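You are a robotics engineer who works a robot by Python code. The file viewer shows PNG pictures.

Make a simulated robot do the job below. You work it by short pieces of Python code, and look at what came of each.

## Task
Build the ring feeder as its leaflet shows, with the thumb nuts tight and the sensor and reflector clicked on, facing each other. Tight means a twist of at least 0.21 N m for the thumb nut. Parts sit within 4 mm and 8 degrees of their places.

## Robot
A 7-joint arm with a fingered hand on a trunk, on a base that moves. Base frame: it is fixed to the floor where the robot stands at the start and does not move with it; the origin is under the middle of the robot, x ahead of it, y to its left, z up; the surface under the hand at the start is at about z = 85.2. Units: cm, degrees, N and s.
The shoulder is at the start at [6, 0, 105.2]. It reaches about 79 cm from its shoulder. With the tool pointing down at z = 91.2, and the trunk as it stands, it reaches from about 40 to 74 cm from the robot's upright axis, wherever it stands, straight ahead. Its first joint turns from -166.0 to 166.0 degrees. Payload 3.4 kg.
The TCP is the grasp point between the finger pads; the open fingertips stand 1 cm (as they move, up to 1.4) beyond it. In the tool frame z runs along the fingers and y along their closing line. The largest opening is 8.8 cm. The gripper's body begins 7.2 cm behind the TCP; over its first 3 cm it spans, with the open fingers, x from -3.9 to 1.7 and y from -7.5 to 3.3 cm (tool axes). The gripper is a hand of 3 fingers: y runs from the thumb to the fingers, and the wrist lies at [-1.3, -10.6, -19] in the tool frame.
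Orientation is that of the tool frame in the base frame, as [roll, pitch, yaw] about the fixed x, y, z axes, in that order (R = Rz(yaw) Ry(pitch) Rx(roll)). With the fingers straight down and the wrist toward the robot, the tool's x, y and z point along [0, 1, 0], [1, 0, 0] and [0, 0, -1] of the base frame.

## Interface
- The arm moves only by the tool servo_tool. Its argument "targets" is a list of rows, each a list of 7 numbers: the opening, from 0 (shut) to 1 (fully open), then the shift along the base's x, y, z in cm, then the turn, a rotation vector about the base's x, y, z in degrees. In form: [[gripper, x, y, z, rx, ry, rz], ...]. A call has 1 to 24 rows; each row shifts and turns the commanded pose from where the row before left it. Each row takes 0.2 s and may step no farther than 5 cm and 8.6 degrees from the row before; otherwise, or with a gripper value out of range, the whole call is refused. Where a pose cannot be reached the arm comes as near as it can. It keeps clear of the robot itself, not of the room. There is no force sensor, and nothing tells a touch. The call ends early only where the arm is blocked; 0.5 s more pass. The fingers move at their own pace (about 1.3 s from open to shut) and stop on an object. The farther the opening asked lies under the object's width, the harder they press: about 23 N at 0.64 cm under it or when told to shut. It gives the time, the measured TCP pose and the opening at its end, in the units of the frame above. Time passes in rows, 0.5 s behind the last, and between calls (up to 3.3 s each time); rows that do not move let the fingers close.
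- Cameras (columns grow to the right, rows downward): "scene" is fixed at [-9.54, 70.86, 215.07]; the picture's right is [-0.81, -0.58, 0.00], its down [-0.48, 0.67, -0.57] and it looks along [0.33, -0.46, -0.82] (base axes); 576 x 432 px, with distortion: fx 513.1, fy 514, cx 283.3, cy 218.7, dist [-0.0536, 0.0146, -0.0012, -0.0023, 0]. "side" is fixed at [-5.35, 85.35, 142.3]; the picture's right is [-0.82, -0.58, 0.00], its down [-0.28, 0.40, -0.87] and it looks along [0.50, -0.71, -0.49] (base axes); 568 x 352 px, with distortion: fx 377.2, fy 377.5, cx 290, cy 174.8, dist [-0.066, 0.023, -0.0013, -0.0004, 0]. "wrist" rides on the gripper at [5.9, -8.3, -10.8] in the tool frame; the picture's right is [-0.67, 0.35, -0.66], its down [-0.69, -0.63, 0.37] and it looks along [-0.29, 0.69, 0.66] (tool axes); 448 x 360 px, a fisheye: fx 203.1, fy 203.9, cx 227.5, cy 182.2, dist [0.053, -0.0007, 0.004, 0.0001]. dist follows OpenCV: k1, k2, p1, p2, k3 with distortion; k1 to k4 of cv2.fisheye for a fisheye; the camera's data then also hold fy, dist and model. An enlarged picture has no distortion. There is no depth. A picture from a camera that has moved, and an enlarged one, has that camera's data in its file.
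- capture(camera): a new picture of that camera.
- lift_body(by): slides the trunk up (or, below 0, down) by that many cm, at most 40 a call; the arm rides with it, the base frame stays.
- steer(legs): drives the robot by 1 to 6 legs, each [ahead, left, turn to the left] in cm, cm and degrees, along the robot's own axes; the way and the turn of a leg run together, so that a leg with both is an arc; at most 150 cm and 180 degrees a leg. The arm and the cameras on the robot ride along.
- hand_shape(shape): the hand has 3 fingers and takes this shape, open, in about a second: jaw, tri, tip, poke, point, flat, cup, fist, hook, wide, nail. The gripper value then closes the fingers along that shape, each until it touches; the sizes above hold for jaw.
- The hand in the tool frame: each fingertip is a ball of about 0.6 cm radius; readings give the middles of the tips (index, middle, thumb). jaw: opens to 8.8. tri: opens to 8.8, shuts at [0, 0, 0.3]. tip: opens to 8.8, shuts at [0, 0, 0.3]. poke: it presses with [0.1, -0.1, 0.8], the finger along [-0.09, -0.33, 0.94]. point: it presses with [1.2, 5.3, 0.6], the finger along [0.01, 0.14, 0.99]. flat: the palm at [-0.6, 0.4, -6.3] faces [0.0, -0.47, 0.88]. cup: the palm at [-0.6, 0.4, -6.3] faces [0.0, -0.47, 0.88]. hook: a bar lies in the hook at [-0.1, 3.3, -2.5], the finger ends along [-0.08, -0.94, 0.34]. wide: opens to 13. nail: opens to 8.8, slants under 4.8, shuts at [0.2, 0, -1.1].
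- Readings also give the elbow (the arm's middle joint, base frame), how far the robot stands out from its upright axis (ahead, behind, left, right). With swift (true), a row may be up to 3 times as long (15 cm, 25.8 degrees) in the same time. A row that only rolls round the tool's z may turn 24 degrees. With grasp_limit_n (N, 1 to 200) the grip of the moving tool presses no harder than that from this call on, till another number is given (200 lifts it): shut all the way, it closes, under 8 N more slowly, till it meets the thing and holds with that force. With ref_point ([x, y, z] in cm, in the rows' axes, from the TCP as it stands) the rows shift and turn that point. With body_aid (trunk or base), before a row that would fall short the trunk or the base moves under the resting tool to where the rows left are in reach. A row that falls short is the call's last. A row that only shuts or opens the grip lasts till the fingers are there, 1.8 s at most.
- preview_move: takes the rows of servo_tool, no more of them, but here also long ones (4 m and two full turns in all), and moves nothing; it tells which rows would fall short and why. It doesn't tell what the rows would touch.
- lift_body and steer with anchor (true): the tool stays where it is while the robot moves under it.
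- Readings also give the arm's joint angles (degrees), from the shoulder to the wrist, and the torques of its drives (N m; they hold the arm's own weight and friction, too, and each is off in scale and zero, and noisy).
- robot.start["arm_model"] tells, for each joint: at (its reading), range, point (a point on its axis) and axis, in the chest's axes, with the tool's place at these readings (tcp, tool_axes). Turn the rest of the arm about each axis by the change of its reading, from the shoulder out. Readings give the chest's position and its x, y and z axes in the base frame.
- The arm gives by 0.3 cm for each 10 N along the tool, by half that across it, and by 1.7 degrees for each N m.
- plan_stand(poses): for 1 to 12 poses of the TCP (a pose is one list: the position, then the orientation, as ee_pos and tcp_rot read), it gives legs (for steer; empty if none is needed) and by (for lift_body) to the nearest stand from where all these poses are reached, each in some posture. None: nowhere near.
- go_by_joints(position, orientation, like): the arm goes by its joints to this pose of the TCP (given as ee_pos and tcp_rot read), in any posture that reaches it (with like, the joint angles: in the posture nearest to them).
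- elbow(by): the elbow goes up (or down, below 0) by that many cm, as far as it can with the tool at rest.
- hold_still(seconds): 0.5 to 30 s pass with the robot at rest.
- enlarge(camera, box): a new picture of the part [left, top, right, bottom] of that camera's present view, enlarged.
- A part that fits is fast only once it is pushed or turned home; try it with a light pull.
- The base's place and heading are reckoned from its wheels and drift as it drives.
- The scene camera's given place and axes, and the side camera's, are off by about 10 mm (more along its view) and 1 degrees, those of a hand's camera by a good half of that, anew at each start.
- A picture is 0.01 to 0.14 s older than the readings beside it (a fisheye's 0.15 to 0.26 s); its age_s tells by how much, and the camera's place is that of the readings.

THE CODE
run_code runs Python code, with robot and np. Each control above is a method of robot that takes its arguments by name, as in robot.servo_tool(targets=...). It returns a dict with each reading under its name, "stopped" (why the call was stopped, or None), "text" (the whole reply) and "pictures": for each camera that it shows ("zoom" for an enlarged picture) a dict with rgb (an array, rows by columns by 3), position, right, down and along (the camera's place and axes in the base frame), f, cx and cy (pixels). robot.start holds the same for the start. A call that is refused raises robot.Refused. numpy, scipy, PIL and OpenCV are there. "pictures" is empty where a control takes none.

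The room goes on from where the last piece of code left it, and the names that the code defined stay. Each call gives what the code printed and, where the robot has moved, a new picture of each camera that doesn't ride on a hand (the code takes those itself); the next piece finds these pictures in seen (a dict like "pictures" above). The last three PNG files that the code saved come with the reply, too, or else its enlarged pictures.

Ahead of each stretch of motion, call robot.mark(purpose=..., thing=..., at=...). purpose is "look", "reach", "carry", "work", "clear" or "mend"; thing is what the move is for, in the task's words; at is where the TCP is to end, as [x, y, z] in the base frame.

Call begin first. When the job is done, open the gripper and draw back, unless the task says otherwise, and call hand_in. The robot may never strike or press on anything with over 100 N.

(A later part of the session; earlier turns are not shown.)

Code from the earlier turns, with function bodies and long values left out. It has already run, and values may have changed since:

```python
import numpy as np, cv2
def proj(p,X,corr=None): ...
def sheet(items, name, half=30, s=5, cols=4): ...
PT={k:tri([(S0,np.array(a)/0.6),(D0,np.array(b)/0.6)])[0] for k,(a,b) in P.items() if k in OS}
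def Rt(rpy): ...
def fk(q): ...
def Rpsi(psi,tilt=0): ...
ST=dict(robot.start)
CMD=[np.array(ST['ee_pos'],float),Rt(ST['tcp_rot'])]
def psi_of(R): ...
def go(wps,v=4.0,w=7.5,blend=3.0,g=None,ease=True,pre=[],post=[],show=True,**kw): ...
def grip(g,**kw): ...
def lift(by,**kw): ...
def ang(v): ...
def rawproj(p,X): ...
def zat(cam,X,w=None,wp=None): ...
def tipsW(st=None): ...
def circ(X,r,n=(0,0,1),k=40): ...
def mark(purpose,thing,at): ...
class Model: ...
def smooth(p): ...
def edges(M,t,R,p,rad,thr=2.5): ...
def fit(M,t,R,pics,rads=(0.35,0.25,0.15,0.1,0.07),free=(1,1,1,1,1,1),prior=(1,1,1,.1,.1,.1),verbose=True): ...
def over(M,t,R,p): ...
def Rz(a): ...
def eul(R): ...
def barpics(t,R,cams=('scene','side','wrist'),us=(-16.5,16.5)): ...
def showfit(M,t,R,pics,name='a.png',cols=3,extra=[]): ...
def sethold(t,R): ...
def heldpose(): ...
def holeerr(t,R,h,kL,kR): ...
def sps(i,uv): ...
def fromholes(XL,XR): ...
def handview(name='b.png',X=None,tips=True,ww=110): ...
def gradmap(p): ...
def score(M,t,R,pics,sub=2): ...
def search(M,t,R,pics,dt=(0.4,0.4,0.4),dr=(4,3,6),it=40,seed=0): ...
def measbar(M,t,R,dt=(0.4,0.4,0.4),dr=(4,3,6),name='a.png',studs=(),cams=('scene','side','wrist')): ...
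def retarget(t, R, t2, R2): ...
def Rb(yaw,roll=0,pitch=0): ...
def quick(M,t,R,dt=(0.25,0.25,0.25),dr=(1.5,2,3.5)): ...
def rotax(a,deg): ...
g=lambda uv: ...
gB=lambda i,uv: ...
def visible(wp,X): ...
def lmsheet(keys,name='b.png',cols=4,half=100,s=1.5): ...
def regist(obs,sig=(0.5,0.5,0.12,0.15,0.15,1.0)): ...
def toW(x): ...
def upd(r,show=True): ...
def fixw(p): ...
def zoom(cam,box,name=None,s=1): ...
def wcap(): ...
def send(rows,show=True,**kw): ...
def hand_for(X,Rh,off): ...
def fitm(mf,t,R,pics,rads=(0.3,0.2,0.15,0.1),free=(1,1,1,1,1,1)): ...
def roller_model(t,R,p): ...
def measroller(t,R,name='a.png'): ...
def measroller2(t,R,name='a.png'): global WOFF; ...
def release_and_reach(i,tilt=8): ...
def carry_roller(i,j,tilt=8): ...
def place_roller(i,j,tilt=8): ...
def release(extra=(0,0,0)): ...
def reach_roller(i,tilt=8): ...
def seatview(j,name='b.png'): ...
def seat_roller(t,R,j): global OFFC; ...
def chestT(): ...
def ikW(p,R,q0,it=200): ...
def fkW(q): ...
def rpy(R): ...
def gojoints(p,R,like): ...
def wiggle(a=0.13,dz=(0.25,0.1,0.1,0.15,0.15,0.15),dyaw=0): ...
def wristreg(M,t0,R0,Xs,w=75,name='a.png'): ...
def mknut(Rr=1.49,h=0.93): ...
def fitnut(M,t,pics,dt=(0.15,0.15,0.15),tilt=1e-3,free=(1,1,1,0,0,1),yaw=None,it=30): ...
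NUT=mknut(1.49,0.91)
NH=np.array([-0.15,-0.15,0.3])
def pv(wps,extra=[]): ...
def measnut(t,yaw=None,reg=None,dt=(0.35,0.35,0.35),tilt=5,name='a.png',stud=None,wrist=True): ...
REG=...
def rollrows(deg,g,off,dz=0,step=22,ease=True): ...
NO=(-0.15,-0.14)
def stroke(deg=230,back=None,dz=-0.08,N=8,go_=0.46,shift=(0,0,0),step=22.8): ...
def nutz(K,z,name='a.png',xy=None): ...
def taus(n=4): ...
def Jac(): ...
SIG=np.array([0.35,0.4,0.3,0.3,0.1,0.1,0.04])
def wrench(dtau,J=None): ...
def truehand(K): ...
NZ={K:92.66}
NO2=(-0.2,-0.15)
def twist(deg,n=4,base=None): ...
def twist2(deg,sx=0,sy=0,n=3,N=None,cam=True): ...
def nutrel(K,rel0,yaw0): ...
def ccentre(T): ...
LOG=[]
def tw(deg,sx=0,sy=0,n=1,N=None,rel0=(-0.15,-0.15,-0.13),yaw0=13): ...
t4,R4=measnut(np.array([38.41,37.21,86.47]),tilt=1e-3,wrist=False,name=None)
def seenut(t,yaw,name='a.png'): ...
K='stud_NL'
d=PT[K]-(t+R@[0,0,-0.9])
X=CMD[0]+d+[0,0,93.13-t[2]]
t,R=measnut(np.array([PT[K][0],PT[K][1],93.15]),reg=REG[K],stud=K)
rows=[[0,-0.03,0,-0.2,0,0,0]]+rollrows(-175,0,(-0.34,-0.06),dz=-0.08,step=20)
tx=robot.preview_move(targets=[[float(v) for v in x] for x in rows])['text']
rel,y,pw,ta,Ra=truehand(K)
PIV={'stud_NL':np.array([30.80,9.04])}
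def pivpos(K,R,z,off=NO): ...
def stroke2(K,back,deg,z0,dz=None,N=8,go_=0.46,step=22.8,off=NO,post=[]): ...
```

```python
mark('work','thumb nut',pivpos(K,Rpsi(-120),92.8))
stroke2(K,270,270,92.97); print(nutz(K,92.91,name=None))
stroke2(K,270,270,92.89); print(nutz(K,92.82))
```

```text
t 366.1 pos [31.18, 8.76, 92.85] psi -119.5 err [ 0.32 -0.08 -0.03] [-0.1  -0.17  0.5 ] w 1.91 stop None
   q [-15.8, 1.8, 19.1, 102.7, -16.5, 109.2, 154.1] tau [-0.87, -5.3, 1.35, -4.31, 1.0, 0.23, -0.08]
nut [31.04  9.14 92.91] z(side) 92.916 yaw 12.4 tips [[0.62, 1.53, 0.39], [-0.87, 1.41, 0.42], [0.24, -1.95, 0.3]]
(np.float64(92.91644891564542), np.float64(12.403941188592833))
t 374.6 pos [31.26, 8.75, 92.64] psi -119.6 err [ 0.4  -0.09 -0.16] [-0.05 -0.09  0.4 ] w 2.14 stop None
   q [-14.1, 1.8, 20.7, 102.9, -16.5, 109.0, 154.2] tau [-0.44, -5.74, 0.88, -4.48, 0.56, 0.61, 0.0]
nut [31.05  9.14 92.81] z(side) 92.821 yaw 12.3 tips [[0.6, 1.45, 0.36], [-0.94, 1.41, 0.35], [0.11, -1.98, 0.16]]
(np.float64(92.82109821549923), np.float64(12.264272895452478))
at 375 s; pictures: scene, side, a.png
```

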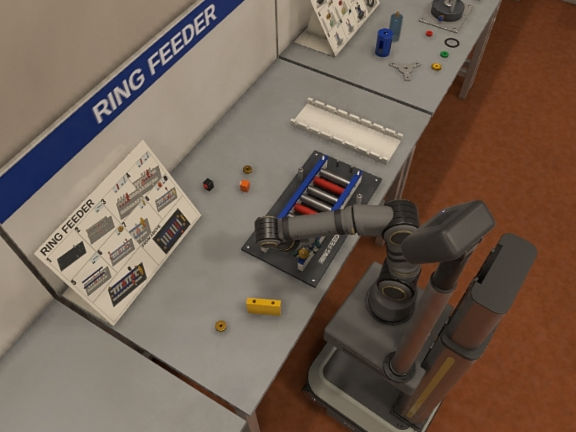

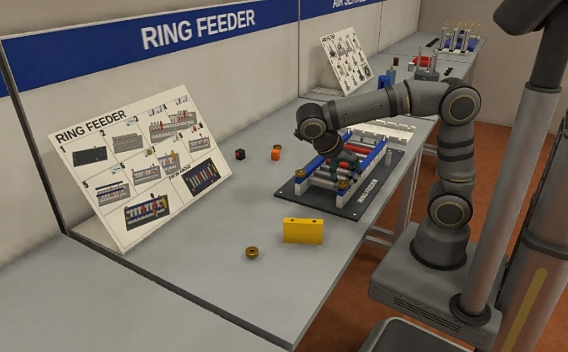

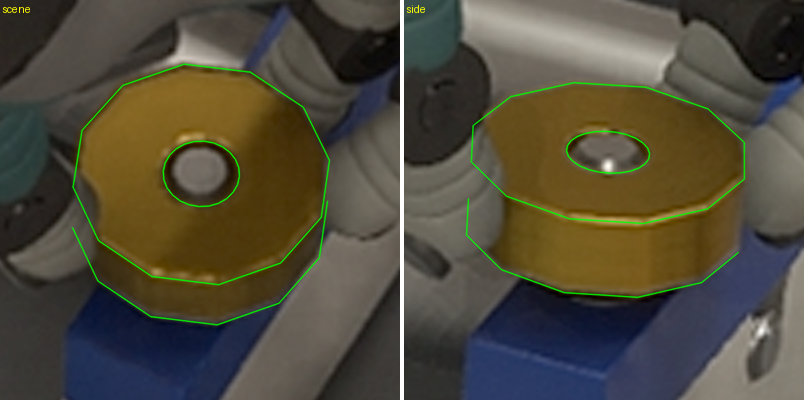

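```python
mark('work','thumb nut',pivpos(K,Rpsi(-120),92.72))
stroke2(K,270,270,92.81); print(nutz(K,92.73))
```

```text
t 383.8 pos [31.3, 8.72, 92.57] psi -119.8 err [ 0.44 -0.12 -0.15] [-0.19 -0.12  0.2 ] w 2.16 stop None
   q [-14.5, 1.7, 20.4, 103.2, -16.4, 108.8, 154.4] tau [-1.23, -6.28, 1.67, -5.48, 0.95, 0.47, -0.09]
nut [31.04  9.14 92.72] z(side) 92.729 yaw 10.8 tips [[0.47, 1.43, 0.3], [-0.97, 1.35, 0.25], [0.22, -2.1, 0.19]]
(np.float64(92.72934045003429), np.float64(10.849516570655162))
at 384 s; pictures: scene, side, a.png
```

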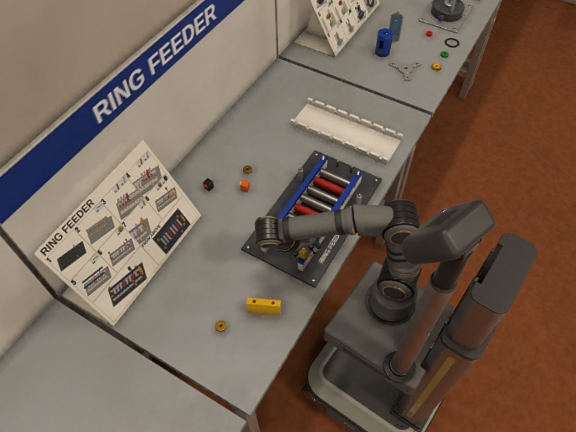

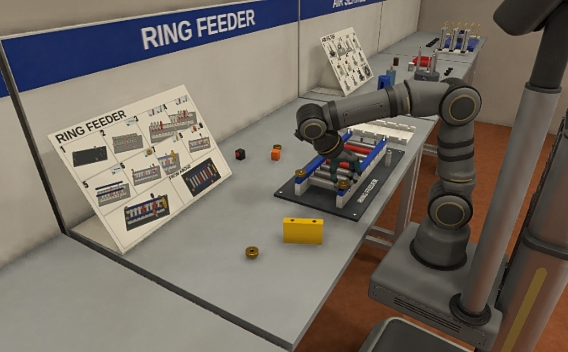

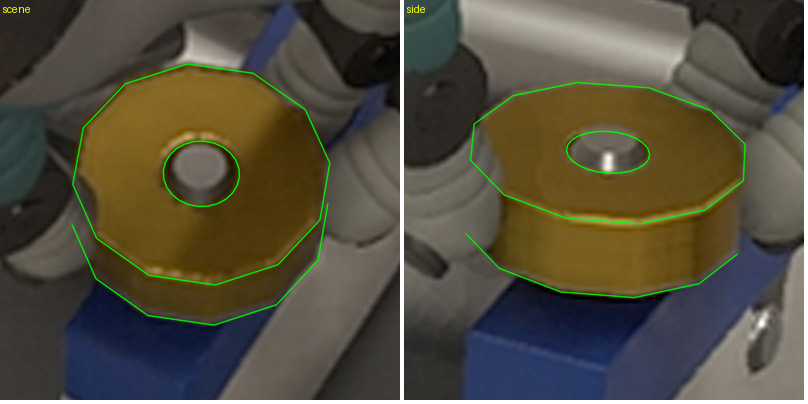

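```python
print(nutz('stud_FL',92.66,name=None))
FREE=[([-42.8,-13.5,-19.4,117.9,-24.8,41.6,33.2],[0.14,-4.13,0.61,-5.34,-0.17,-0.44,0.06]),
([-38.1,-7.9,-9.3,113.4,-37.0,55.3,68.1],[0.18,-5.38,0.33,-5.19,-0.35,-0.26,0.07]),
([-34.1,24.6,6.4,80.9,4.4,38.2,-11.7],[0.6,-10.49,0.69,-5.24,0.12,-0.55,0.04]),
([-27.3,40.3,25.7,59.2,13.3,59.4,-55.2],[0.38,-11.99,1.96,-5.24,0.31,-0.2,0.02]),
([-27.0,41.0,26.0,62.7,13.6,55.5,-56.5],[0.25,-12.37,1.89,-5.11,0.2,-0.23,0.06]),
([-0.1,-33.7,2.3,130.1,33.8,63.6,-62.9],[-0.11,-0.73,-0.08,-5.56,0.41,-0.32,0.03])]
def greg(q):
    x,R,ps,ax=fk(np.radians(q)); up=np.array([0,0,9.81]); cols=[]
    def pm(P,last): return [ax[i]@np.cross((P-ps[i])/100,up) if i<=last else 0 for i in range(7)]
    cols.append(pm(ps[3],2)); cols.append(pm(ps[5],4)); cols.append(pm(x+R@[-1,-6,-12],6))
    for k in range(3): cols.append([ax[i]@np.cross(R[:,k]/100,up) for i in range(7)])
    return np.hstack([np.array(cols).T,np.eye(7)])
def gfit():
    global GP
    A=np.vstack([greg(q)/SIG[:,None] for q,_ in FREE]); b=np.concatenate([np.array(t_)/SIG for _,t_ in FREE])
    Pr=np.diag([0.1,0.1,0.3,0.2,0.2,0.2]+list(1/SIG*0.5)); GP=np.linalg.lstsq(np.vstack([A,Pr]),np.concatenate([b,np.zeros(13)]),rcond=None)[0]
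    print(GP); print(np.array([np.array(t_)-greg(q)@GP for q,t_ in FREE]))
gfit()
def load(tt=None,q=None):
    tt=np.array(ST['joint torques']) if tt is None else tt
    return tt-greg(ST['joint angles'])@GP
w,s=wrench(load()); print(load(),w)
```

```text
nut [43.44 10.19 92.61] z(side) 92.679 yaw 16.2 tips [[0.47, 1.43, 0.3], [-0.97, 1.35, 0.25], [0.22, -2.1, 0.19]]
(np.float64(92.67870141312221), np.float64(16.234551665906366))
[ 2.22  0.79  0.84  0.27  0.63 -0.18  0.24 -0.09  0.17 -0.08 -0.03 -0.06  0.02]
[[-0.09 -0.09 -0.08  0.08 -0.02  0.01  0.01]
 [-0.05 -0.25 -0.03  0.12 -0.01  0.    0.02]
 [ 0.37  0.18  0.17  0.19  0.05 -0.07 -0.01]
 [ 0.15  0.16  0.03 -0.12  0.    0.08 -0.03]
 [ 0.02 -0.2  -0.13 -0.02 -0.1   0.04  0.01]
 [-0.35  0.19  0.08 -0.27  0.07 -0.09 -0.02]]
[-1.46 -0.33  1.44 -0.84  1.21  0.16 -0.14] [-2.14  5.68  2.47  0.02  0.17 -0.15]
at 384 s; pictures: 1051_zoom.png, 1052_zoom.png
```

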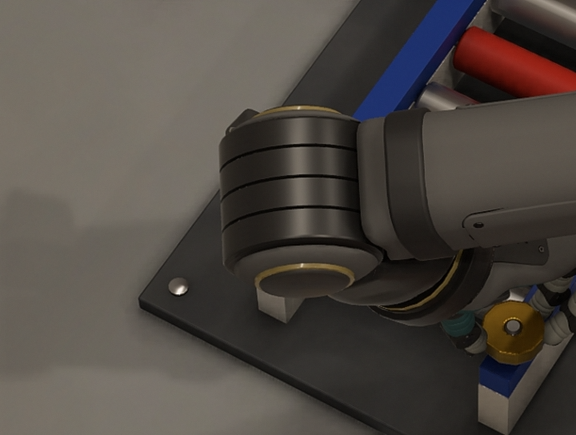

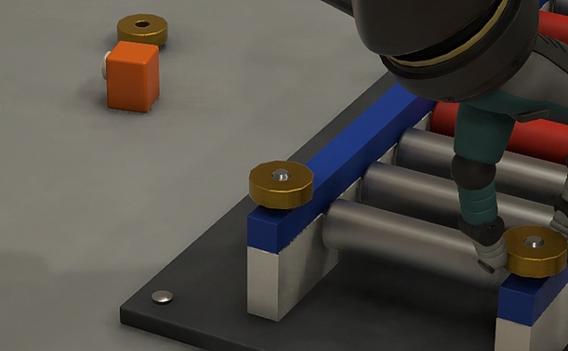

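```python
for l in LOG:
    if isinstance(l,dict) and l['width']>3.8 and l['time_s']>344: print(l['joint angles'],l['joint torques'],np.array(l['joint torques'])-greg(l['joint angles'])@GP)
TL=[]
def feel(K,rel0=(-0.2,-0.15,-0.15),n=0):
    T=taus(n); tt=T[1:].mean(0) if n else T[0]
    Rh=Rt(ST['tcp_rot']); ps=psi_of(Rh); dt_=load(tt); w,s=wrench(dt_)
    rel,y,pw,ta,Ra=nutrel(K,rel0,0); off=Rh@rel/100; Tn=-(w[5]-off[0]*w[1]+off[1]*w[0]); F=Rh.T@w[:3]
    T7=(dt_[6]-0.03*F[0]-0.01*F[1]+0.008*F[2])/0.797-(rel[0]*F[1]-rel[1]*F[0])/100
    print('psi %.1f'%ps,'tips',ST['fingertips'],'cc',ccentre(ST['fingertips'])[0],'nut',rel,'yaw %.1f rel %.1f'%(y,(y-ps)%30),'F',F,'T %.3f T7 %.3f'%(Tn,T7))
    a=dict(psi=ps,T=Tn,T7=T7,F=F,rel=rel,yaw=y,ry=(y-ps)%30,th=ST['fingertips'][2][0],pw=pw,ta=ta,Ra=Ra,tt=tt,q=ST['joint angles']); TL.append(a); return a
def turn(deg,sx=0,sy=0,N=None,step=12,dz=0):
    rows=rollrows(-deg,0,NO2,step=step,ease=False,dz=dz) if deg else [[0,0,0,0,0,0,0]]
    d=CMD[1]@np.array([sx,sy,0])/len(rows)
    for x in rows: x[1]+=d[0]; x[2]+=d[1]
    return send(rows,show=False,**({'grasp_limit_n':N} if N else {}))
mark('work','thumb nut',pivpos(K,Rpsi(0),92.7))
stroke2(K,270,90,92.74,N=12)
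a=feel(K); ref=a['ry']
sheet([('w',a['pw'],proj(a['pw'],a['ta']),over(NUT,a['ta'],a['Ra'],a['pw']))],'b.png',half=220,s=1,cols=1); print(nutz(K,92.69))
```

```text
[-124.8, -65.5, -66.7, 103.3, -21.7, 103.4, -83.4] [0.21, 7.49, 5.33, -1.93, 0.33, -0.07, 0.11] [-0.03  0.59  0.15  0.48 -0.06  0.01  0.06]
[-123.7, -63.2, -67.8, 103.2, -20.0, 102.7, -85.5] [0.53, 7.17, 5.26, -1.97, 0.42, -0.05, 0.12] [0.29 0.46 0.13 0.58 0.03 0.01 0.07]
[-123.8, -64.0, -67.9, 103.5, -20.4, 102.4, -85.1] [-0.09, 7.21, 4.84, -2.42, 0.36, 0.04, 0.03] [-0.33  0.43 -0.32  0.08 -0.03  0.11 -0.02]
[-123.7, -64.0, -67.6, 103.9, -20.6, 102.3, -84.8] [-0.31, 7.3, 5.2, -2.4, 0.29, 0.03, 0.02] [-0.55  0.56  0.05  0.12 -0.1   0.1  -0.03]
t 390.6 pos [31.07, 9.28, 92.57] psi 60.2 err [ 0.33  0.04 -0.14] [-0.15 -0.26  0.2 ] w 2.08 stop None
   q [-71.8, -52.0, -42.0, 132.9, -19.2, 55.4, -21.6] tau [0.75, 2.81, 2.76, -4.32, -0.03, 0.09, 0.06]
psi 60.2 tips [[0.56, 1.33, 0.26], [-0.86, 1.41, 0.45], [-0.05, -1.95, 0.27]] cc [-0.24 -0.22] nut [-0.33 -0.25 -0.19] yaw 16.3 rel 16.1 F [ 0.13 -2.42  0.31] T 0.058 T7 0.038
nut [31.05  9.14 92.68] z(side) 92.686 yaw 13.8 tips [[0.56, 1.33, 0.26], [-0.86, 1.41, 0.45], [-0.05, -1.95, 0.27]]
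(np.float64(92.68643266263794), np.float64(13.79879451757567))
at 391 s; pictures: scene, side, b.png, a.png
```

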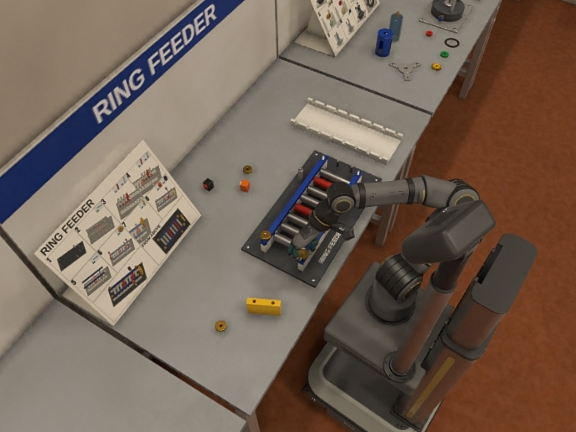

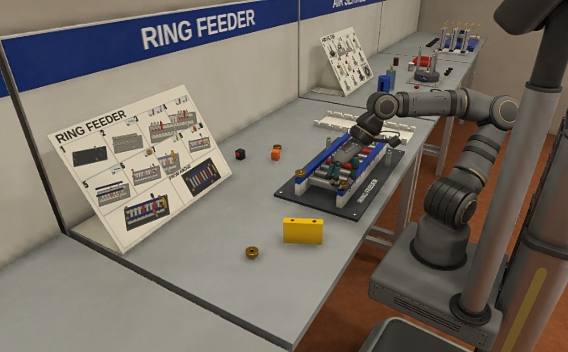

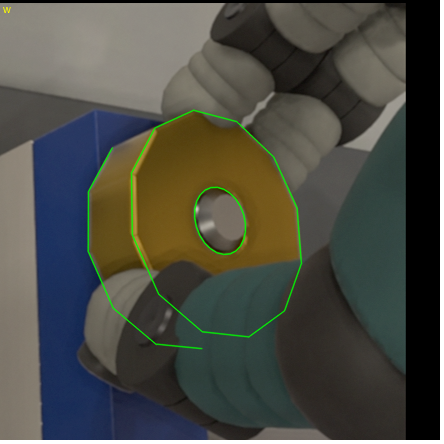

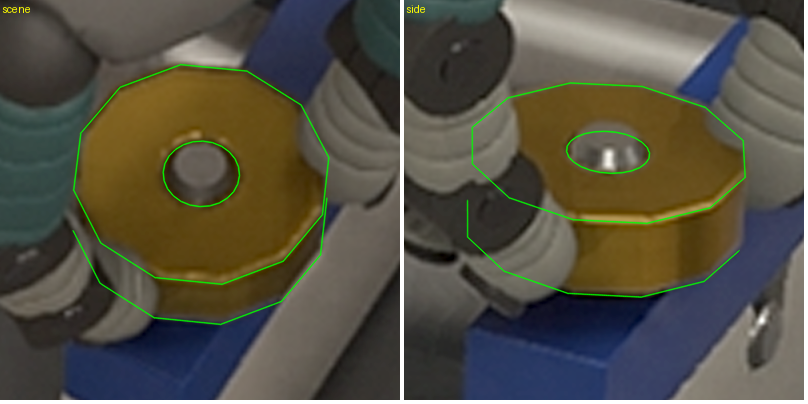

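```python
FREE+= [(l['joint angles'],l['joint torques']) for l in LOG if isinstance(l,dict) and l['width']>3.8 and l['time_s']>344][:3]
import io,contextlib
with contextlib.redirect_stdout(io.StringIO()): gfit()
def toseat(K,ref,n=8,deg=17,N=16):
    for i in range(n):
        turn(deg,N=N,step=17,dz=-0.005); a=feel(K); dy=(a['ry']-ref+10)%30-10
        if dy>3.5 or a['T']>0.17 or abs(a['th'])>0.4: print('seat?',dy); break
        ref=0.5*(ref+ref+dy)
    return a
a=toseat(K,ref)
sheet([('w',a['pw'],proj(a['pw'],a['ta']),over(NUT,a['ta'],a['Ra'],a['pw']))],'b.png',half=220,s=1,cols=1)
```

```text
psi 43.3 tips [[0.6, 1.21, 0.33], [-0.98, 1.35, 0.38], [-0.04, -1.98, 0.12]] cc [-0.33 -0.26] nut [-0.25 -0.18 -0.35] yaw 0.2 rel 16.9 F [ 0.54 -3.29  2.24] T 0.137 T7 0.059
psi 26.4 tips [[0.6, 1.21, 0.33], [-1.11, 1.41, 0.43], [0.08, -1.82, 0.17]] cc [-0.43 -0.17] nut [-0.42 -0.28 -0.2 ] yaw 10.0 rel 13.6 F [ 0.17 -3.38  0.68] T 0.165 T7 0.053
psi 9.4 tips [[0.57, 1.29, 0.33], [-1.11, 1.41, 0.43], [0.08, -1.82, 0.17]] cc [-0.38 -0.15] nut [-0.34 -0.17 -0.02] yaw 22.8 rel 13.4 F [-0.48 -6.23 -0.47] T 0.154 T7 0.121
psi -7.6 tips [[0.57, 1.29, 0.33], [-0.88, 1.52, 0.37], [-0.14, -1.9, 0.17]] cc [-0.4  -0.17] nut [-0.34 -0.23 -0.2 ] yaw 9.2 rel 16.8 F [-0.79 -6.47 -0.29] T 0.156 T7 0.063
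psi -24.5 tips [[0.57, 1.29, 0.33], [-0.88, 1.52, 0.37], [-0.01, -1.91, 0.24]] cc [-0.41 -0.19] nut [-0.31 -0.05 -0.25] yaw 20.3 rel 14.8 F [-1.78 -8.31 -0.53] T 0.192 T7 0.054
seat? -0.7138540957806274
at 394 s; pictures: scene, side, b.png
```

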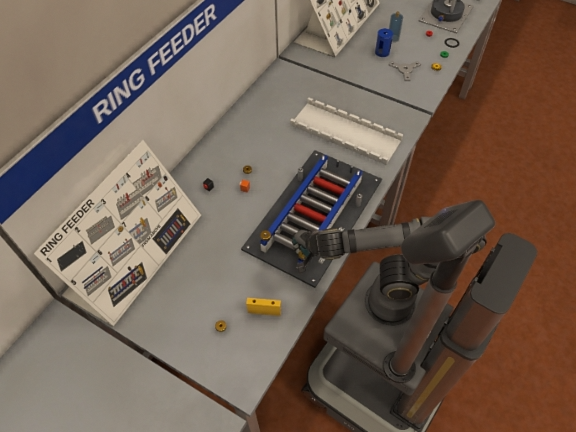

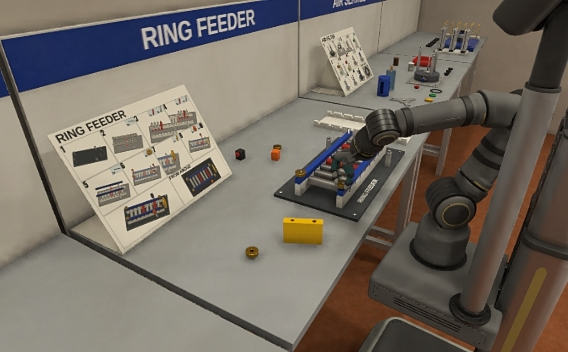

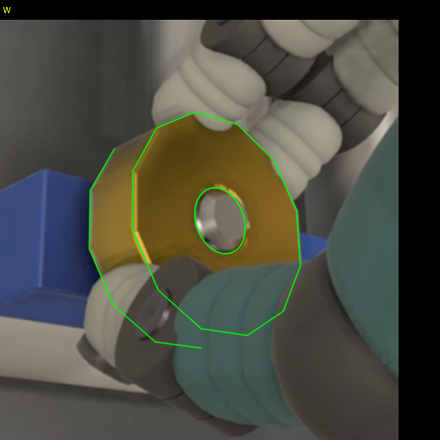

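```python
print(nutz(K,92.66,name=None))
def toseat(K,ref,n=8,deg=17,N=16,lim=-110):
    a=TL[-1]
    for i in range(n):
        if psi_of(CMD[1])-deg<lim: print('end of range'); break
        turn(deg,N=N,step=17,dz=-0.005,sy=float(np.clip(-0.012*a['F'][1],-0.08,0.08)),sx=float(np.clip(0.4*(a['rel'][0]+0.2),-0.06,0.06))); a=feel(K); dy=(a['ry']-ref+10)%30-10
        if dy>4 or a['T7']>0.16 or abs(a['th'])>0.4: print('seat?',dy); break
        ref=ref+0.3*dy
    return a
a=toseat(K,15.2,n=5)
sheet([('w',a['pw'],proj(a['pw'],a['ta']),over(NUT,a['ta'],a['Ra'],a['pw']))],'b.png',half=220,s=1,cols=1); print(nutz(K,92.66))
```

```text
nut [31.02  9.16 92.69] z(side) 92.685 yaw 22.4 tips [[0.57, 1.29, 0.33], [-0.88, 1.52, 0.37], [-0.01, -1.91, 0.24]]
(np.float64(92.68539356188157), np.float64(22.356287568207414))
psi -41.6 tips [[0.57, 1.29, 0.33], [-0.88, 1.52, 0.37], [0.14, -1.77, 0.24]] cc [-0.4  -0.13] nut [-0.25 -0.08 -0.07] yaw 1.6 rel 13.2 F [-2.49 -5.47 -0.28] T 0.103 T7 0.073
psi -58.8 tips [[0.57, 1.29, 0.33], [-0.88, 1.52, 0.37], [0.14, -1.77, 0.24]] cc [-0.4  -0.13] nut [-0.18  0.09 -0.19] yaw 14.0 rel 12.8 F [-2.31 -3.79 -0.32] T 0.159 T7 0.061
psi -75.5 tips [[0.44, 1.21, 0.31], [-0.98, 1.43, 0.33], [0.06, -1.98, 0.16]] cc [-0.52 -0.29] nut [-0.25 -0.08 -0.12] yaw 27.7 rel 13.2 F [-5.78 -2.49 -0.11] T 0.106 T7 0.059
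psi -92.6 tips [[0.44, 1.21, 0.31], [-0.98, 1.43, 0.33], [0.03, -1.97, 0.21]] cc [-0.52 -0.28] nut [-0.2  -0.02  0.06] yaw 10.8 rel 13.4 F [-6.48 -2.16  0.71] T 0.121 T7 0.100
psi -109.7 tips [[0.44, 1.21, 0.31], [-0.98, 1.43, 0.33], [-0.25, -1.99, 0.2]] cc [-0.51 -0.26] nut [-0.24 -0.42 -0.15] yaw 26.8 rel 16.5 F [-6.7  -2.23  0.7 ] T 0.300 T7 0.160
seat? 2.772185299439302
nut [31.05  9.14 92.63] z(side) 92.639 yaw 29.8 tips [[0.44, 1.21, 0.31], [-0.98, 1.43, 0.33], [-0.25, -1.99, 0.2]]
(np.float64(92.63921733100014), np.float64(29.784021227375643))
at 398 s; pictures: scene, side, b.png, a.png
```

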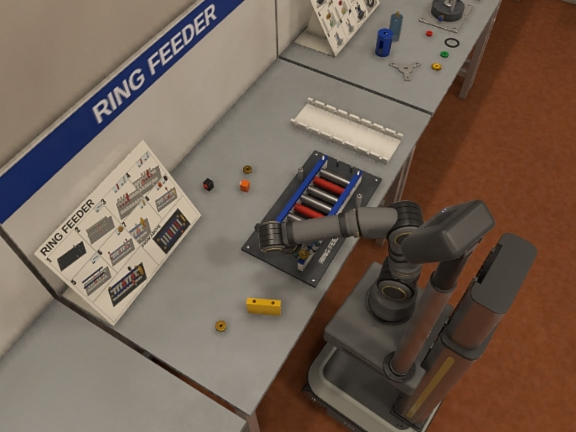

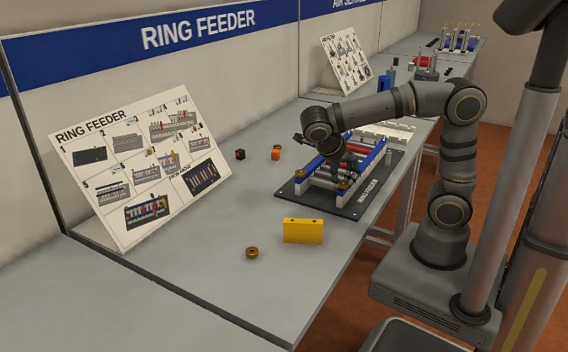

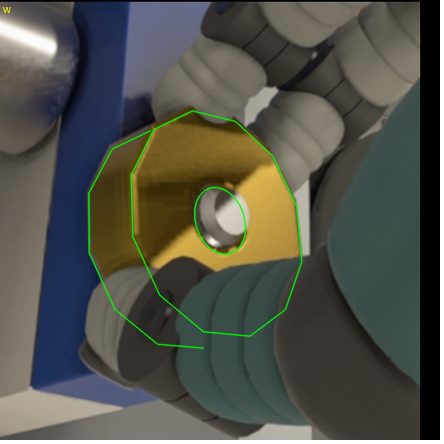

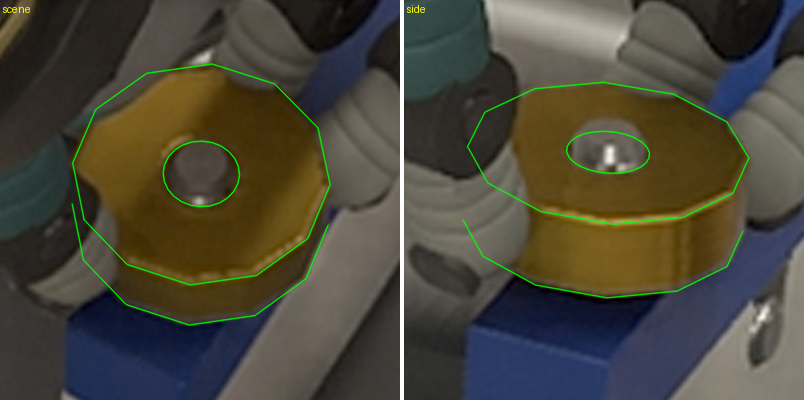

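```python
pv([(CMD[0],Rpsi(-132))])
turn(5,N=200); a=feel(K,n=1); print(a['tt'],nutz(K,92.64,name=None)[:2])
turn(5); a=feel(K,n=1); print(a['tt'],nutz(K,92.64)[:2])
```

```text
every row is in reach
psi -114.6 tips [[0.58, 1.08, 0.19], [-0.98, 1.43, 0.33], [-0.09, -2.06, 0.2]] cc [-0.55 -0.32] nut [-0.26 -0.37 -0.49] yaw 24.0 rel 18.6 F [-7.59 -1.34  0.76] T 0.132 T7 0.172
nut [31.05  9.14 92.63] z(side) 92.638 yaw 26.3 tips [[0.58, 1.08, 0.19], [-0.98, 1.43, 0.33], [-0.09, -2.06, 0.2]]
[-1.34 -5.72  1.76 -3.79  1.24  0.81 -0.07] (np.float64(92.63779926030958), np.float64(26.276302995516204))
psi -119.5 tips [[0.58, 1.08, 0.19], [-0.98, 1.43, 0.33], [-0.07, -2.04, 0.23]] cc [-0.55 -0.31] nut [-0.29 -0.19 -0.12] yaw 21.1 rel 20.6 F [-8.45  0.39 -1.  ] T 0.007 T7 0.221
nut [31.05  9.15 92.63] z(side) 92.639 yaw 19.2 tips [[0.58, 1.08, 0.19], [-0.98, 1.43, 0.33], [-0.07, -2.04, 0.23]]
[-1.65 -6.94  1.78 -3.88  1.04  1.02 -0.02] (np.float64(92.63851518622963), np.float64(19.24918522691781))
at 400 s; pictures: scene, side, a.png
```

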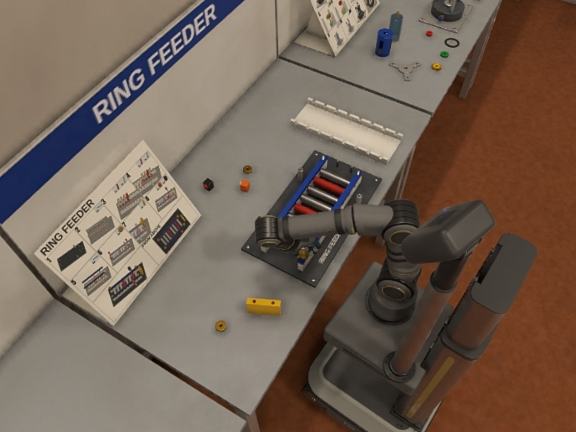

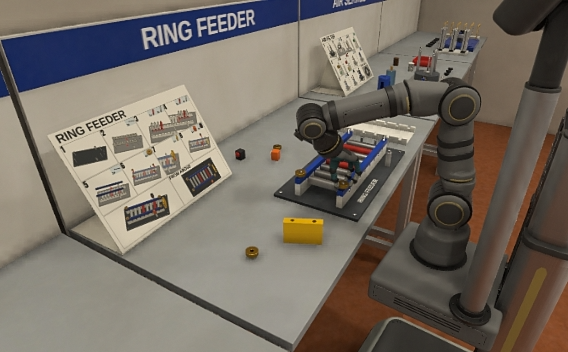

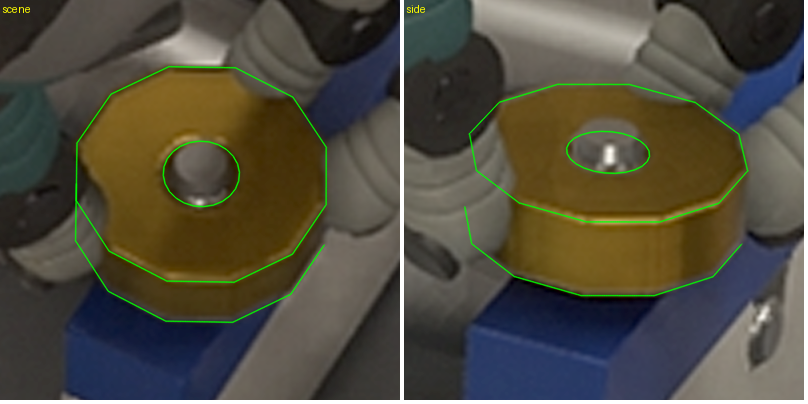

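```python
turn(6); a=feel(K,n=1); print(a['tt'],nutz(K,92.64,name=None)[:2])
if a['th']<0.25:
    turn(6); a=feel(K,n=1); print(a['tt'],nutz(K,92.64)[:2])
```

```text
psi -125.4 tips [[0.73, 0.99, 0.33], [-0.89, 1.42, 0.27], [-0.09, -1.96, 0.14]] cc [-0.47 -0.27] nut [-0.05 -0.44 -0.17] yaw 16.5 rel 21.9 F [-4.36 -1.04 -0.28] T 0.239 T7 0.269
nut [31.07  9.13 92.61] z(side) 92.631 yaw 16.2 tips [[0.73, 0.99, 0.33], [-0.89, 1.42, 0.27], [-0.09, -1.96, 0.14]]
[-0.83 -5.89  1.07 -4.36  0.58  0.75  0.12] (np.float64(92.63057598216709), np.float64(16.224033100894168))
psi -131.4 tips [[0.73, 0.99, 0.33], [-0.89, 1.42, 0.27], [-0.09, -1.96, 0.14]] cc [-0.47 -0.27] nut [-0.14 -0.2  -0.29] yaw 9.6 rel 21.0 F [-4.74 -1.93 -1.75] T 0.255 T7 0.292
nut [31.06  9.15 92.63] z(side) 92.638 yaw 11.1 tips [[0.73, 0.99, 0.33], [-0.89, 1.42, 0.27], [-0.09, -1.96, 0.14]]
[-0.98 -6.4   1.34 -4.9   0.69  0.71  0.14] (np.float64(92.63783932544644), np.float64(11.13889370966929))
at 403 s; pictures: scene, side, a.png
```

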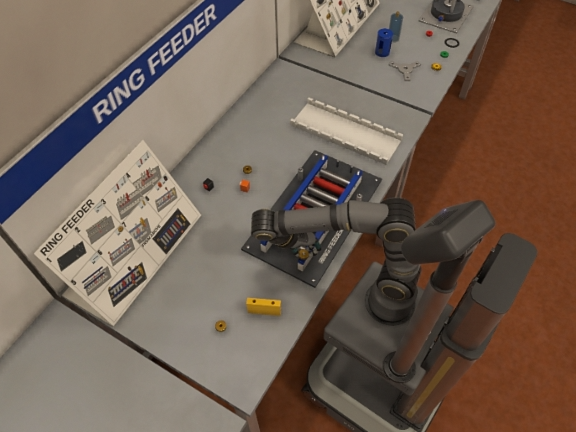

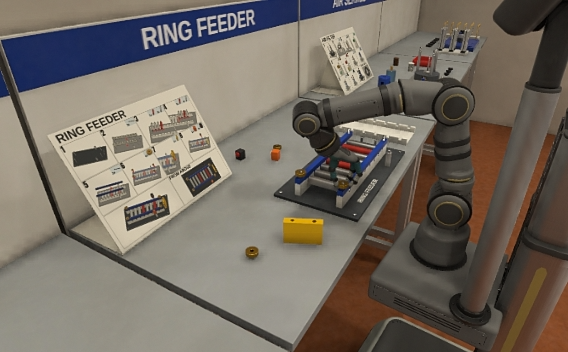

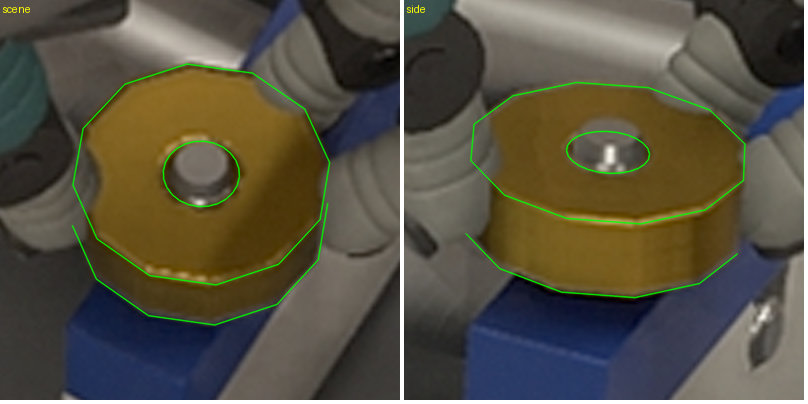

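```python
tx=pv([(CMD[0],Rpsi(-136))]); assert tx.startswith('every')
turn(4); a=feel(K,n=3); print(a['tt'],nutz(K,92.64,name=None)[:2]); J=Jac(); Rh=Rt(ST['tcp_rot'])
send([[0.46,0,0,0,0,0,0]]*2); T2=taus(3)[1:].mean(0)
dt_=a['tt']-T2; w,s=wrench(dt_,J); F=Rh.T@w[:3]; print(T2,dt_,F,Rh.T@w[3:],s)
print('T7',(dt_[6]-0.03*F[0]-0.01*F[1]+0.008*F[2])/0.797-(-0.35*F[1]+0.25*F[0])/100)
np.set_printoptions(precision=3); print(np.hstack([J[:,:3]@Rh,J[:,3:]@Rh])); np.set_printoptions(precision=2)
print(nutz(K,92.64)); print(nutrel(K,(-0.2,-0.15,-0.15),0)[:2])
```

```text
every row is in reach
psi -135.4 tips [[0.42, 1.2, 0.33], [-0.96, 1.31, 0.38], [-0.04, -2.03, 0.2]] cc [-0.4  -0.33] nut [-0.17 -0.16 -0.07] yaw 3.2 rel 18.6 F [-6.23 -1.18 -1.63] T 0.246 T7 0.258
nut [31.05  9.14 92.62] z(side) 92.634 yaw 0.7 tips [[0.42, 1.2, 0.33], [-0.96, 1.31, 0.38], [-0.04, -2.03, 0.2]]
[-1.22 -7.    1.63 -4.77  1.09  0.61  0.07] (np.float64(92.63411258585614), np.float64(0.6965307569196815))
t 406.5 pos [31.24, 8.71, 92.38] psi -135.9 err [ 0.27  0.18 -0.28] [-0.14  0.    0.1 ] w 4.04 stop None
   q [-11.7, 4.8, 19.3, 100.1, -9.8, 111.6, 166.8] tau [0.16, -6.68, 0.29, -4.3, -0.19, 0.38, 0.06]
[ 0.13 -6.67  0.31 -4.45 -0.18  0.4   0.07] [-1.35 -0.32  1.32 -0.31  1.27  0.21  0.01] [-5.75 -1.64 -1.46] [-0.03 -0.02  0.25] [1.21 0.9  0.84 0.17 0.21 0.09]
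T7 0.23929653146146485
[[ 0.246  0.105  0.001 -0.004 -0.001  1.   ]
 [ 0.011 -0.019  0.263 -0.84  -0.543 -0.004]
 [-0.243 -0.103 -0.005  0.049 -0.067 -0.997]
 [-0.062  0.225  0.209 -0.971 -0.236 -0.032]
 [-0.205 -0.039  0.035  0.221 -0.943  0.251]
 [-0.051  0.186 -0.101 -0.971 -0.19   0.142]
 [ 0.03   0.01  -0.008 -0.001  0.603  0.798]]
nut [31.04  9.15 92.67] z(side) 92.670 yaw 4.3 tips [[0.51, 2.62, 0.29], [-0.9, 2.56, 0.38], [0.04, -2.7, 0.24]]
(np.float64(92.66976095247816), np.float64(4.325880449040345))
(array([-0.16, -0.25, -0.24]), np.float64(2.9025571437715407))
at 408 s; pictures: scene, side, a.png
```

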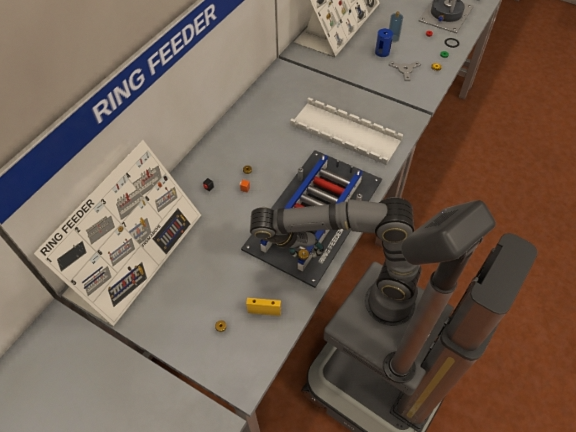

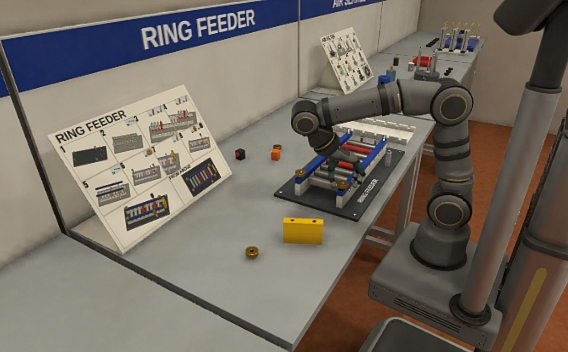

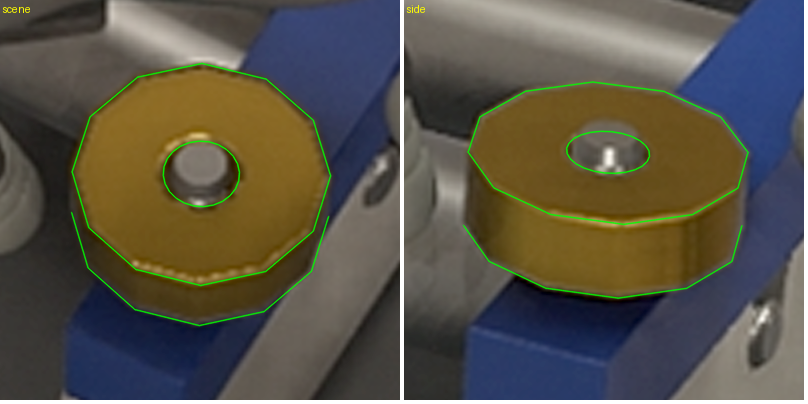

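```python
FREE.append((ST['joint angles'],list(T2)))
with contextlib.redirect_stdout(io.StringIO()): gfit()
mark('work','thumb nut',CMD[0])
rows=rollrows(35,0.46,(-0.16,-0.2),dz=0.05,step=18,ease=False)
d=Rpsi(-101)@np.array([0,-0.05,0])
rows[-1][1]+=d[0]; rows[-1][2]+=d[1]
send(rows+[[0,0,0,0,0,0,0]],grasp_limit_n=200)
a=feel(K)
turn(10,step=5); a=feel(K,n=1); print(a['tt'])
for i in range(3):
    if abs(a['th'])>0.3 or a['T7']>0.36: break
    turn(6); a=feel(K,n=1); print(a['tt'])
print(nutz(K,92.64))
```

```text
t 410.4 pos [31.25, 8.57, 92.54] psi -100.9 err [ 0.12 -0.04 -0.17] [-0.12 -0.08  0.1 ] w 1.9 stop None
   q [-15.1, -3.3, 22.9, 108.4, -22.8, 102.9, 139.1] tau [0.13, -5.54, 0.12, -5.17, -0.4, 0.03, 0.03]
psi -100.9 tips [[0.4, 1.42, 0.25], [-0.91, 1.36, 0.27], [0.0, -2.1, 0.21]] cc [-0.18 -0.3 ] nut [ 0.04 -0.28  0.02] yaw 2.1 rel 13.0 F [ 0.53 -0.79 -1.12] T -0.054 T7 -0.060
psi -110.7 tips [[0.73, 1.28, 0.27], [-0.88, 1.3, 0.35], [-0.23, -2.07, 0.2]] cc [-0.09 -0.3 ] nut [ 0.04 -0.45 -0.08] yaw 3.2 rel 23.9 F [ 3.62  0.5  -2.26] T 0.085 T7 0.107
[ 1.08 -6.24 -0.78 -5.49 -1.16  0.1   0.29]
psi -116.0 tips [[0.73, 1.28, 0.27], [-0.88, 1.3, 0.35], [-0.28, -1.96, 0.26]] cc [-0.09 -0.24] nut [ 0.1  -0.27 -0.14] yaw 1.7 rel 27.7 F [ 4.54  0.03 -2.78] T 0.168 T7 0.252
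[ 1.24 -7.05 -1.03 -5.79 -1.29 -0.1   0.43]
psi -122.6 tips [[0.6, 0.84, 0.27], [-0.84, 1.01, 0.23], [1.24, 0.56, -0.71]] cc [-0.54 -2.64] nut [-0.18 -0.51 -0.13] yaw 19.6 rel 22.2 F [ -1.57 -11.52  -5.09] T 0.097 T7 0.001
[-1.63 -7.57  2.22 -8.06  0.81 -1.26 -0.05]
nut [31.04  9.17 92.66] z(side) 92.657 yaw 27.4 tips [[0.6, 0.84, 0.27], [-0.84, 1.01, 0.23], [1.24, 0.56, -0.71]]
(np.float64(92.65655937439985), np.float64(27.412881183078685))
at 415 s; pictures: scene, side, a.png
```

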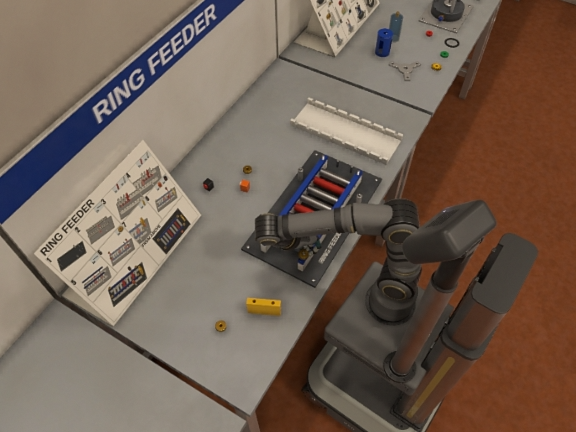

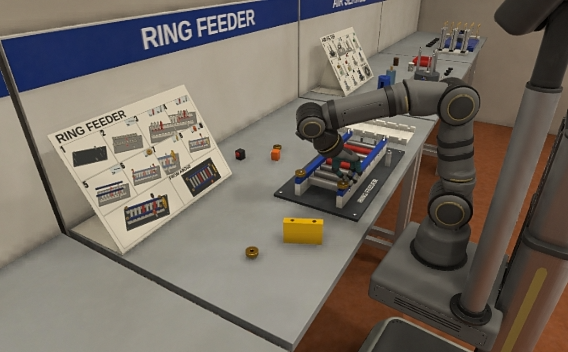

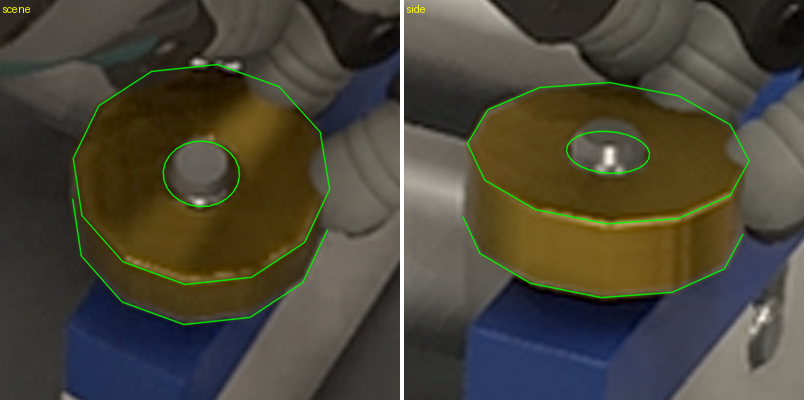

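```python
Rh=Rpsi(10); X=hand_for(t4-[0,0,0.45],Rh,NH)-[0.4,-0.1,0]; print(X)
up=CMD[0]+[0,0,3.5]
pv([(up,CMD[1]),(X+[-1.5,-6,10],Rpsi(-15)),(X+[0,0,2.6],Rh),(X,Rh),(X+[0,0,8],Rpsi(10)),(PT['stud_NR']+[0,0,3],Rpsi(45))])
mark('clear','thumb nut',up)
send([[0.48,0,0,0.3,0,0,0],[0.48,0,0,0.7,0,0,0]],show=False,grasp_limit_n=8)
mark('reach','thumb nut',X+[0,0,2.6])
go([(up+[0,0,0.5],CMD[1],0.48,2.0),(X+[-1.5,-6,10],Rpsi(-15)),(X+[0,0,2.6],Rh,0.48,2.2)],w=12,post=[[0.48,0,0,0,0,0,0]])
print(nutz('stud_NL',92.66,name='c.png')); print(nutz('stud_FL',92.66,name='b.png'))
e=seenut(t4,-5.2)
```

```text
[38.16 37.46 86.28]
every row is in reach
Traceback (most recent call last):
  File "code134", line 7, in <module>
    go([(up+[0,0,0.5],CMD[1],0.48,2.0),(X+[-1.5,-6,10],Rpsi(-15)),(X+[0,0,2.6],Rh,0.48,2.2)],w=12,post=[[0.48,0,0,0,0,0,0]])
    ~~^^^^^^^^^^^^^^^^^^^^^^^^^^^^^^^^^^^^^^^^^^^^^^^^^^^^^^^^^^^^^^^^^^^^^^^^^^^^^^^^^^^^^^^^^^^^^^^^^^^^^^^^^^^^^^^^^^^^^^
  File "code16", line 58, in go
    def go(wps,v=4.0,w=7.5,blend=3.0,g=None,ease=True,pre=[],post=[],show=True,**kw): return send(pre+mkrows(wps,v,w,blend,g,ease)+post,show,**kw)
                                                                                             ~~~~^^^^^^^^^^^^^^^^^^^^^^^^^^^^^^^^^^^^^^^^^^^^^^^^^
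  File "code51", line 22, in send
    r=robot.servo_tool(targets=[[float(x[0])]+[float(v) for v in Q@np.array(x[1:4],float)]+[float(v) for v in Q@np.array(x[4:],float)] for x in ch],**kw)
Refused: row 3 steps farther than a row can; nothing moved
at 416 s; pictures: scene, side
```

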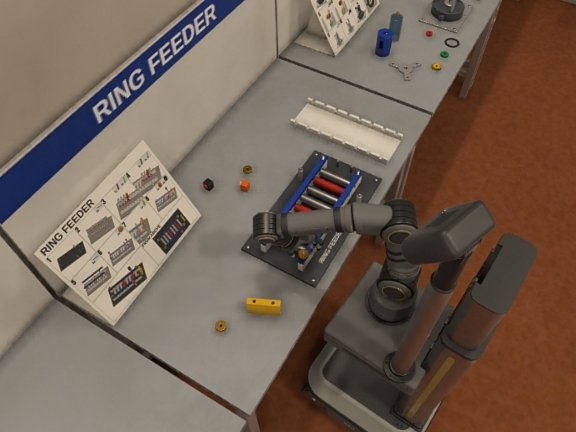

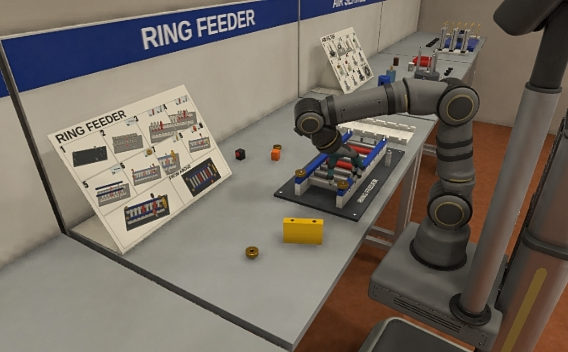

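```python
go([(up+[0,0,0.5],Rpsi(-114),0.48,2.0),(X+[-1.5,-6,10],Rpsi(-15)),(X+[0,0,2.6],Rh,0.48,2.2)],w=8.4,post=[[0.48,0,0,0,0,0,0]])
print(nutz('stud_NL',92.66,name='c.png')); print(nutz('stud_FL',92.66,name='b.png'))
e=seenut(t4,-5.2)
```

```text
t 420.9 pos [38.44, 37.49, 88.69] psi 10.4 err [ 0.28  0.03 -0.19] [-0.33  0.14  0.4 ] w 4.33 stop None
   q [-27.3, 21.8, 38.8, 89.9, -51.0, 57.9, 73.8] tau [0.35, -8.78, 1.71, -5.33, -0.31, -0.14, 0.04]
nut [31.04  9.12 92.63] z(side) 92.647 yaw 4.6 tips [[0.48, 2.7, 0.32], [-0.95, 2.79, 0.32], [-0.06, -2.84, 0.2]]
(np.float64(92.6474051776799), np.float64(4.564075731953479))
nut [43.28 10.36 92.86] z(side) 92.796 yaw 15.6 tips [[0.48, 2.7, 0.32], [-0.95, 2.79, 0.32], [-0.06, -2.84, 0.2]]
(np.float64(92.79585997631696), np.float64(15.616460232431304))
fit  wrist:123/0.004
apparent [38.37 37.15 86.52] [ 0.   -0.   -5.03] true hand [38.51 37.52 88.6 ] CMD [38.16 37.46 88.88] true-CMD [ 0.35  0.06 -0.28]
at 421 s; pictures: scene, side, c.png, b.png, a.png
```

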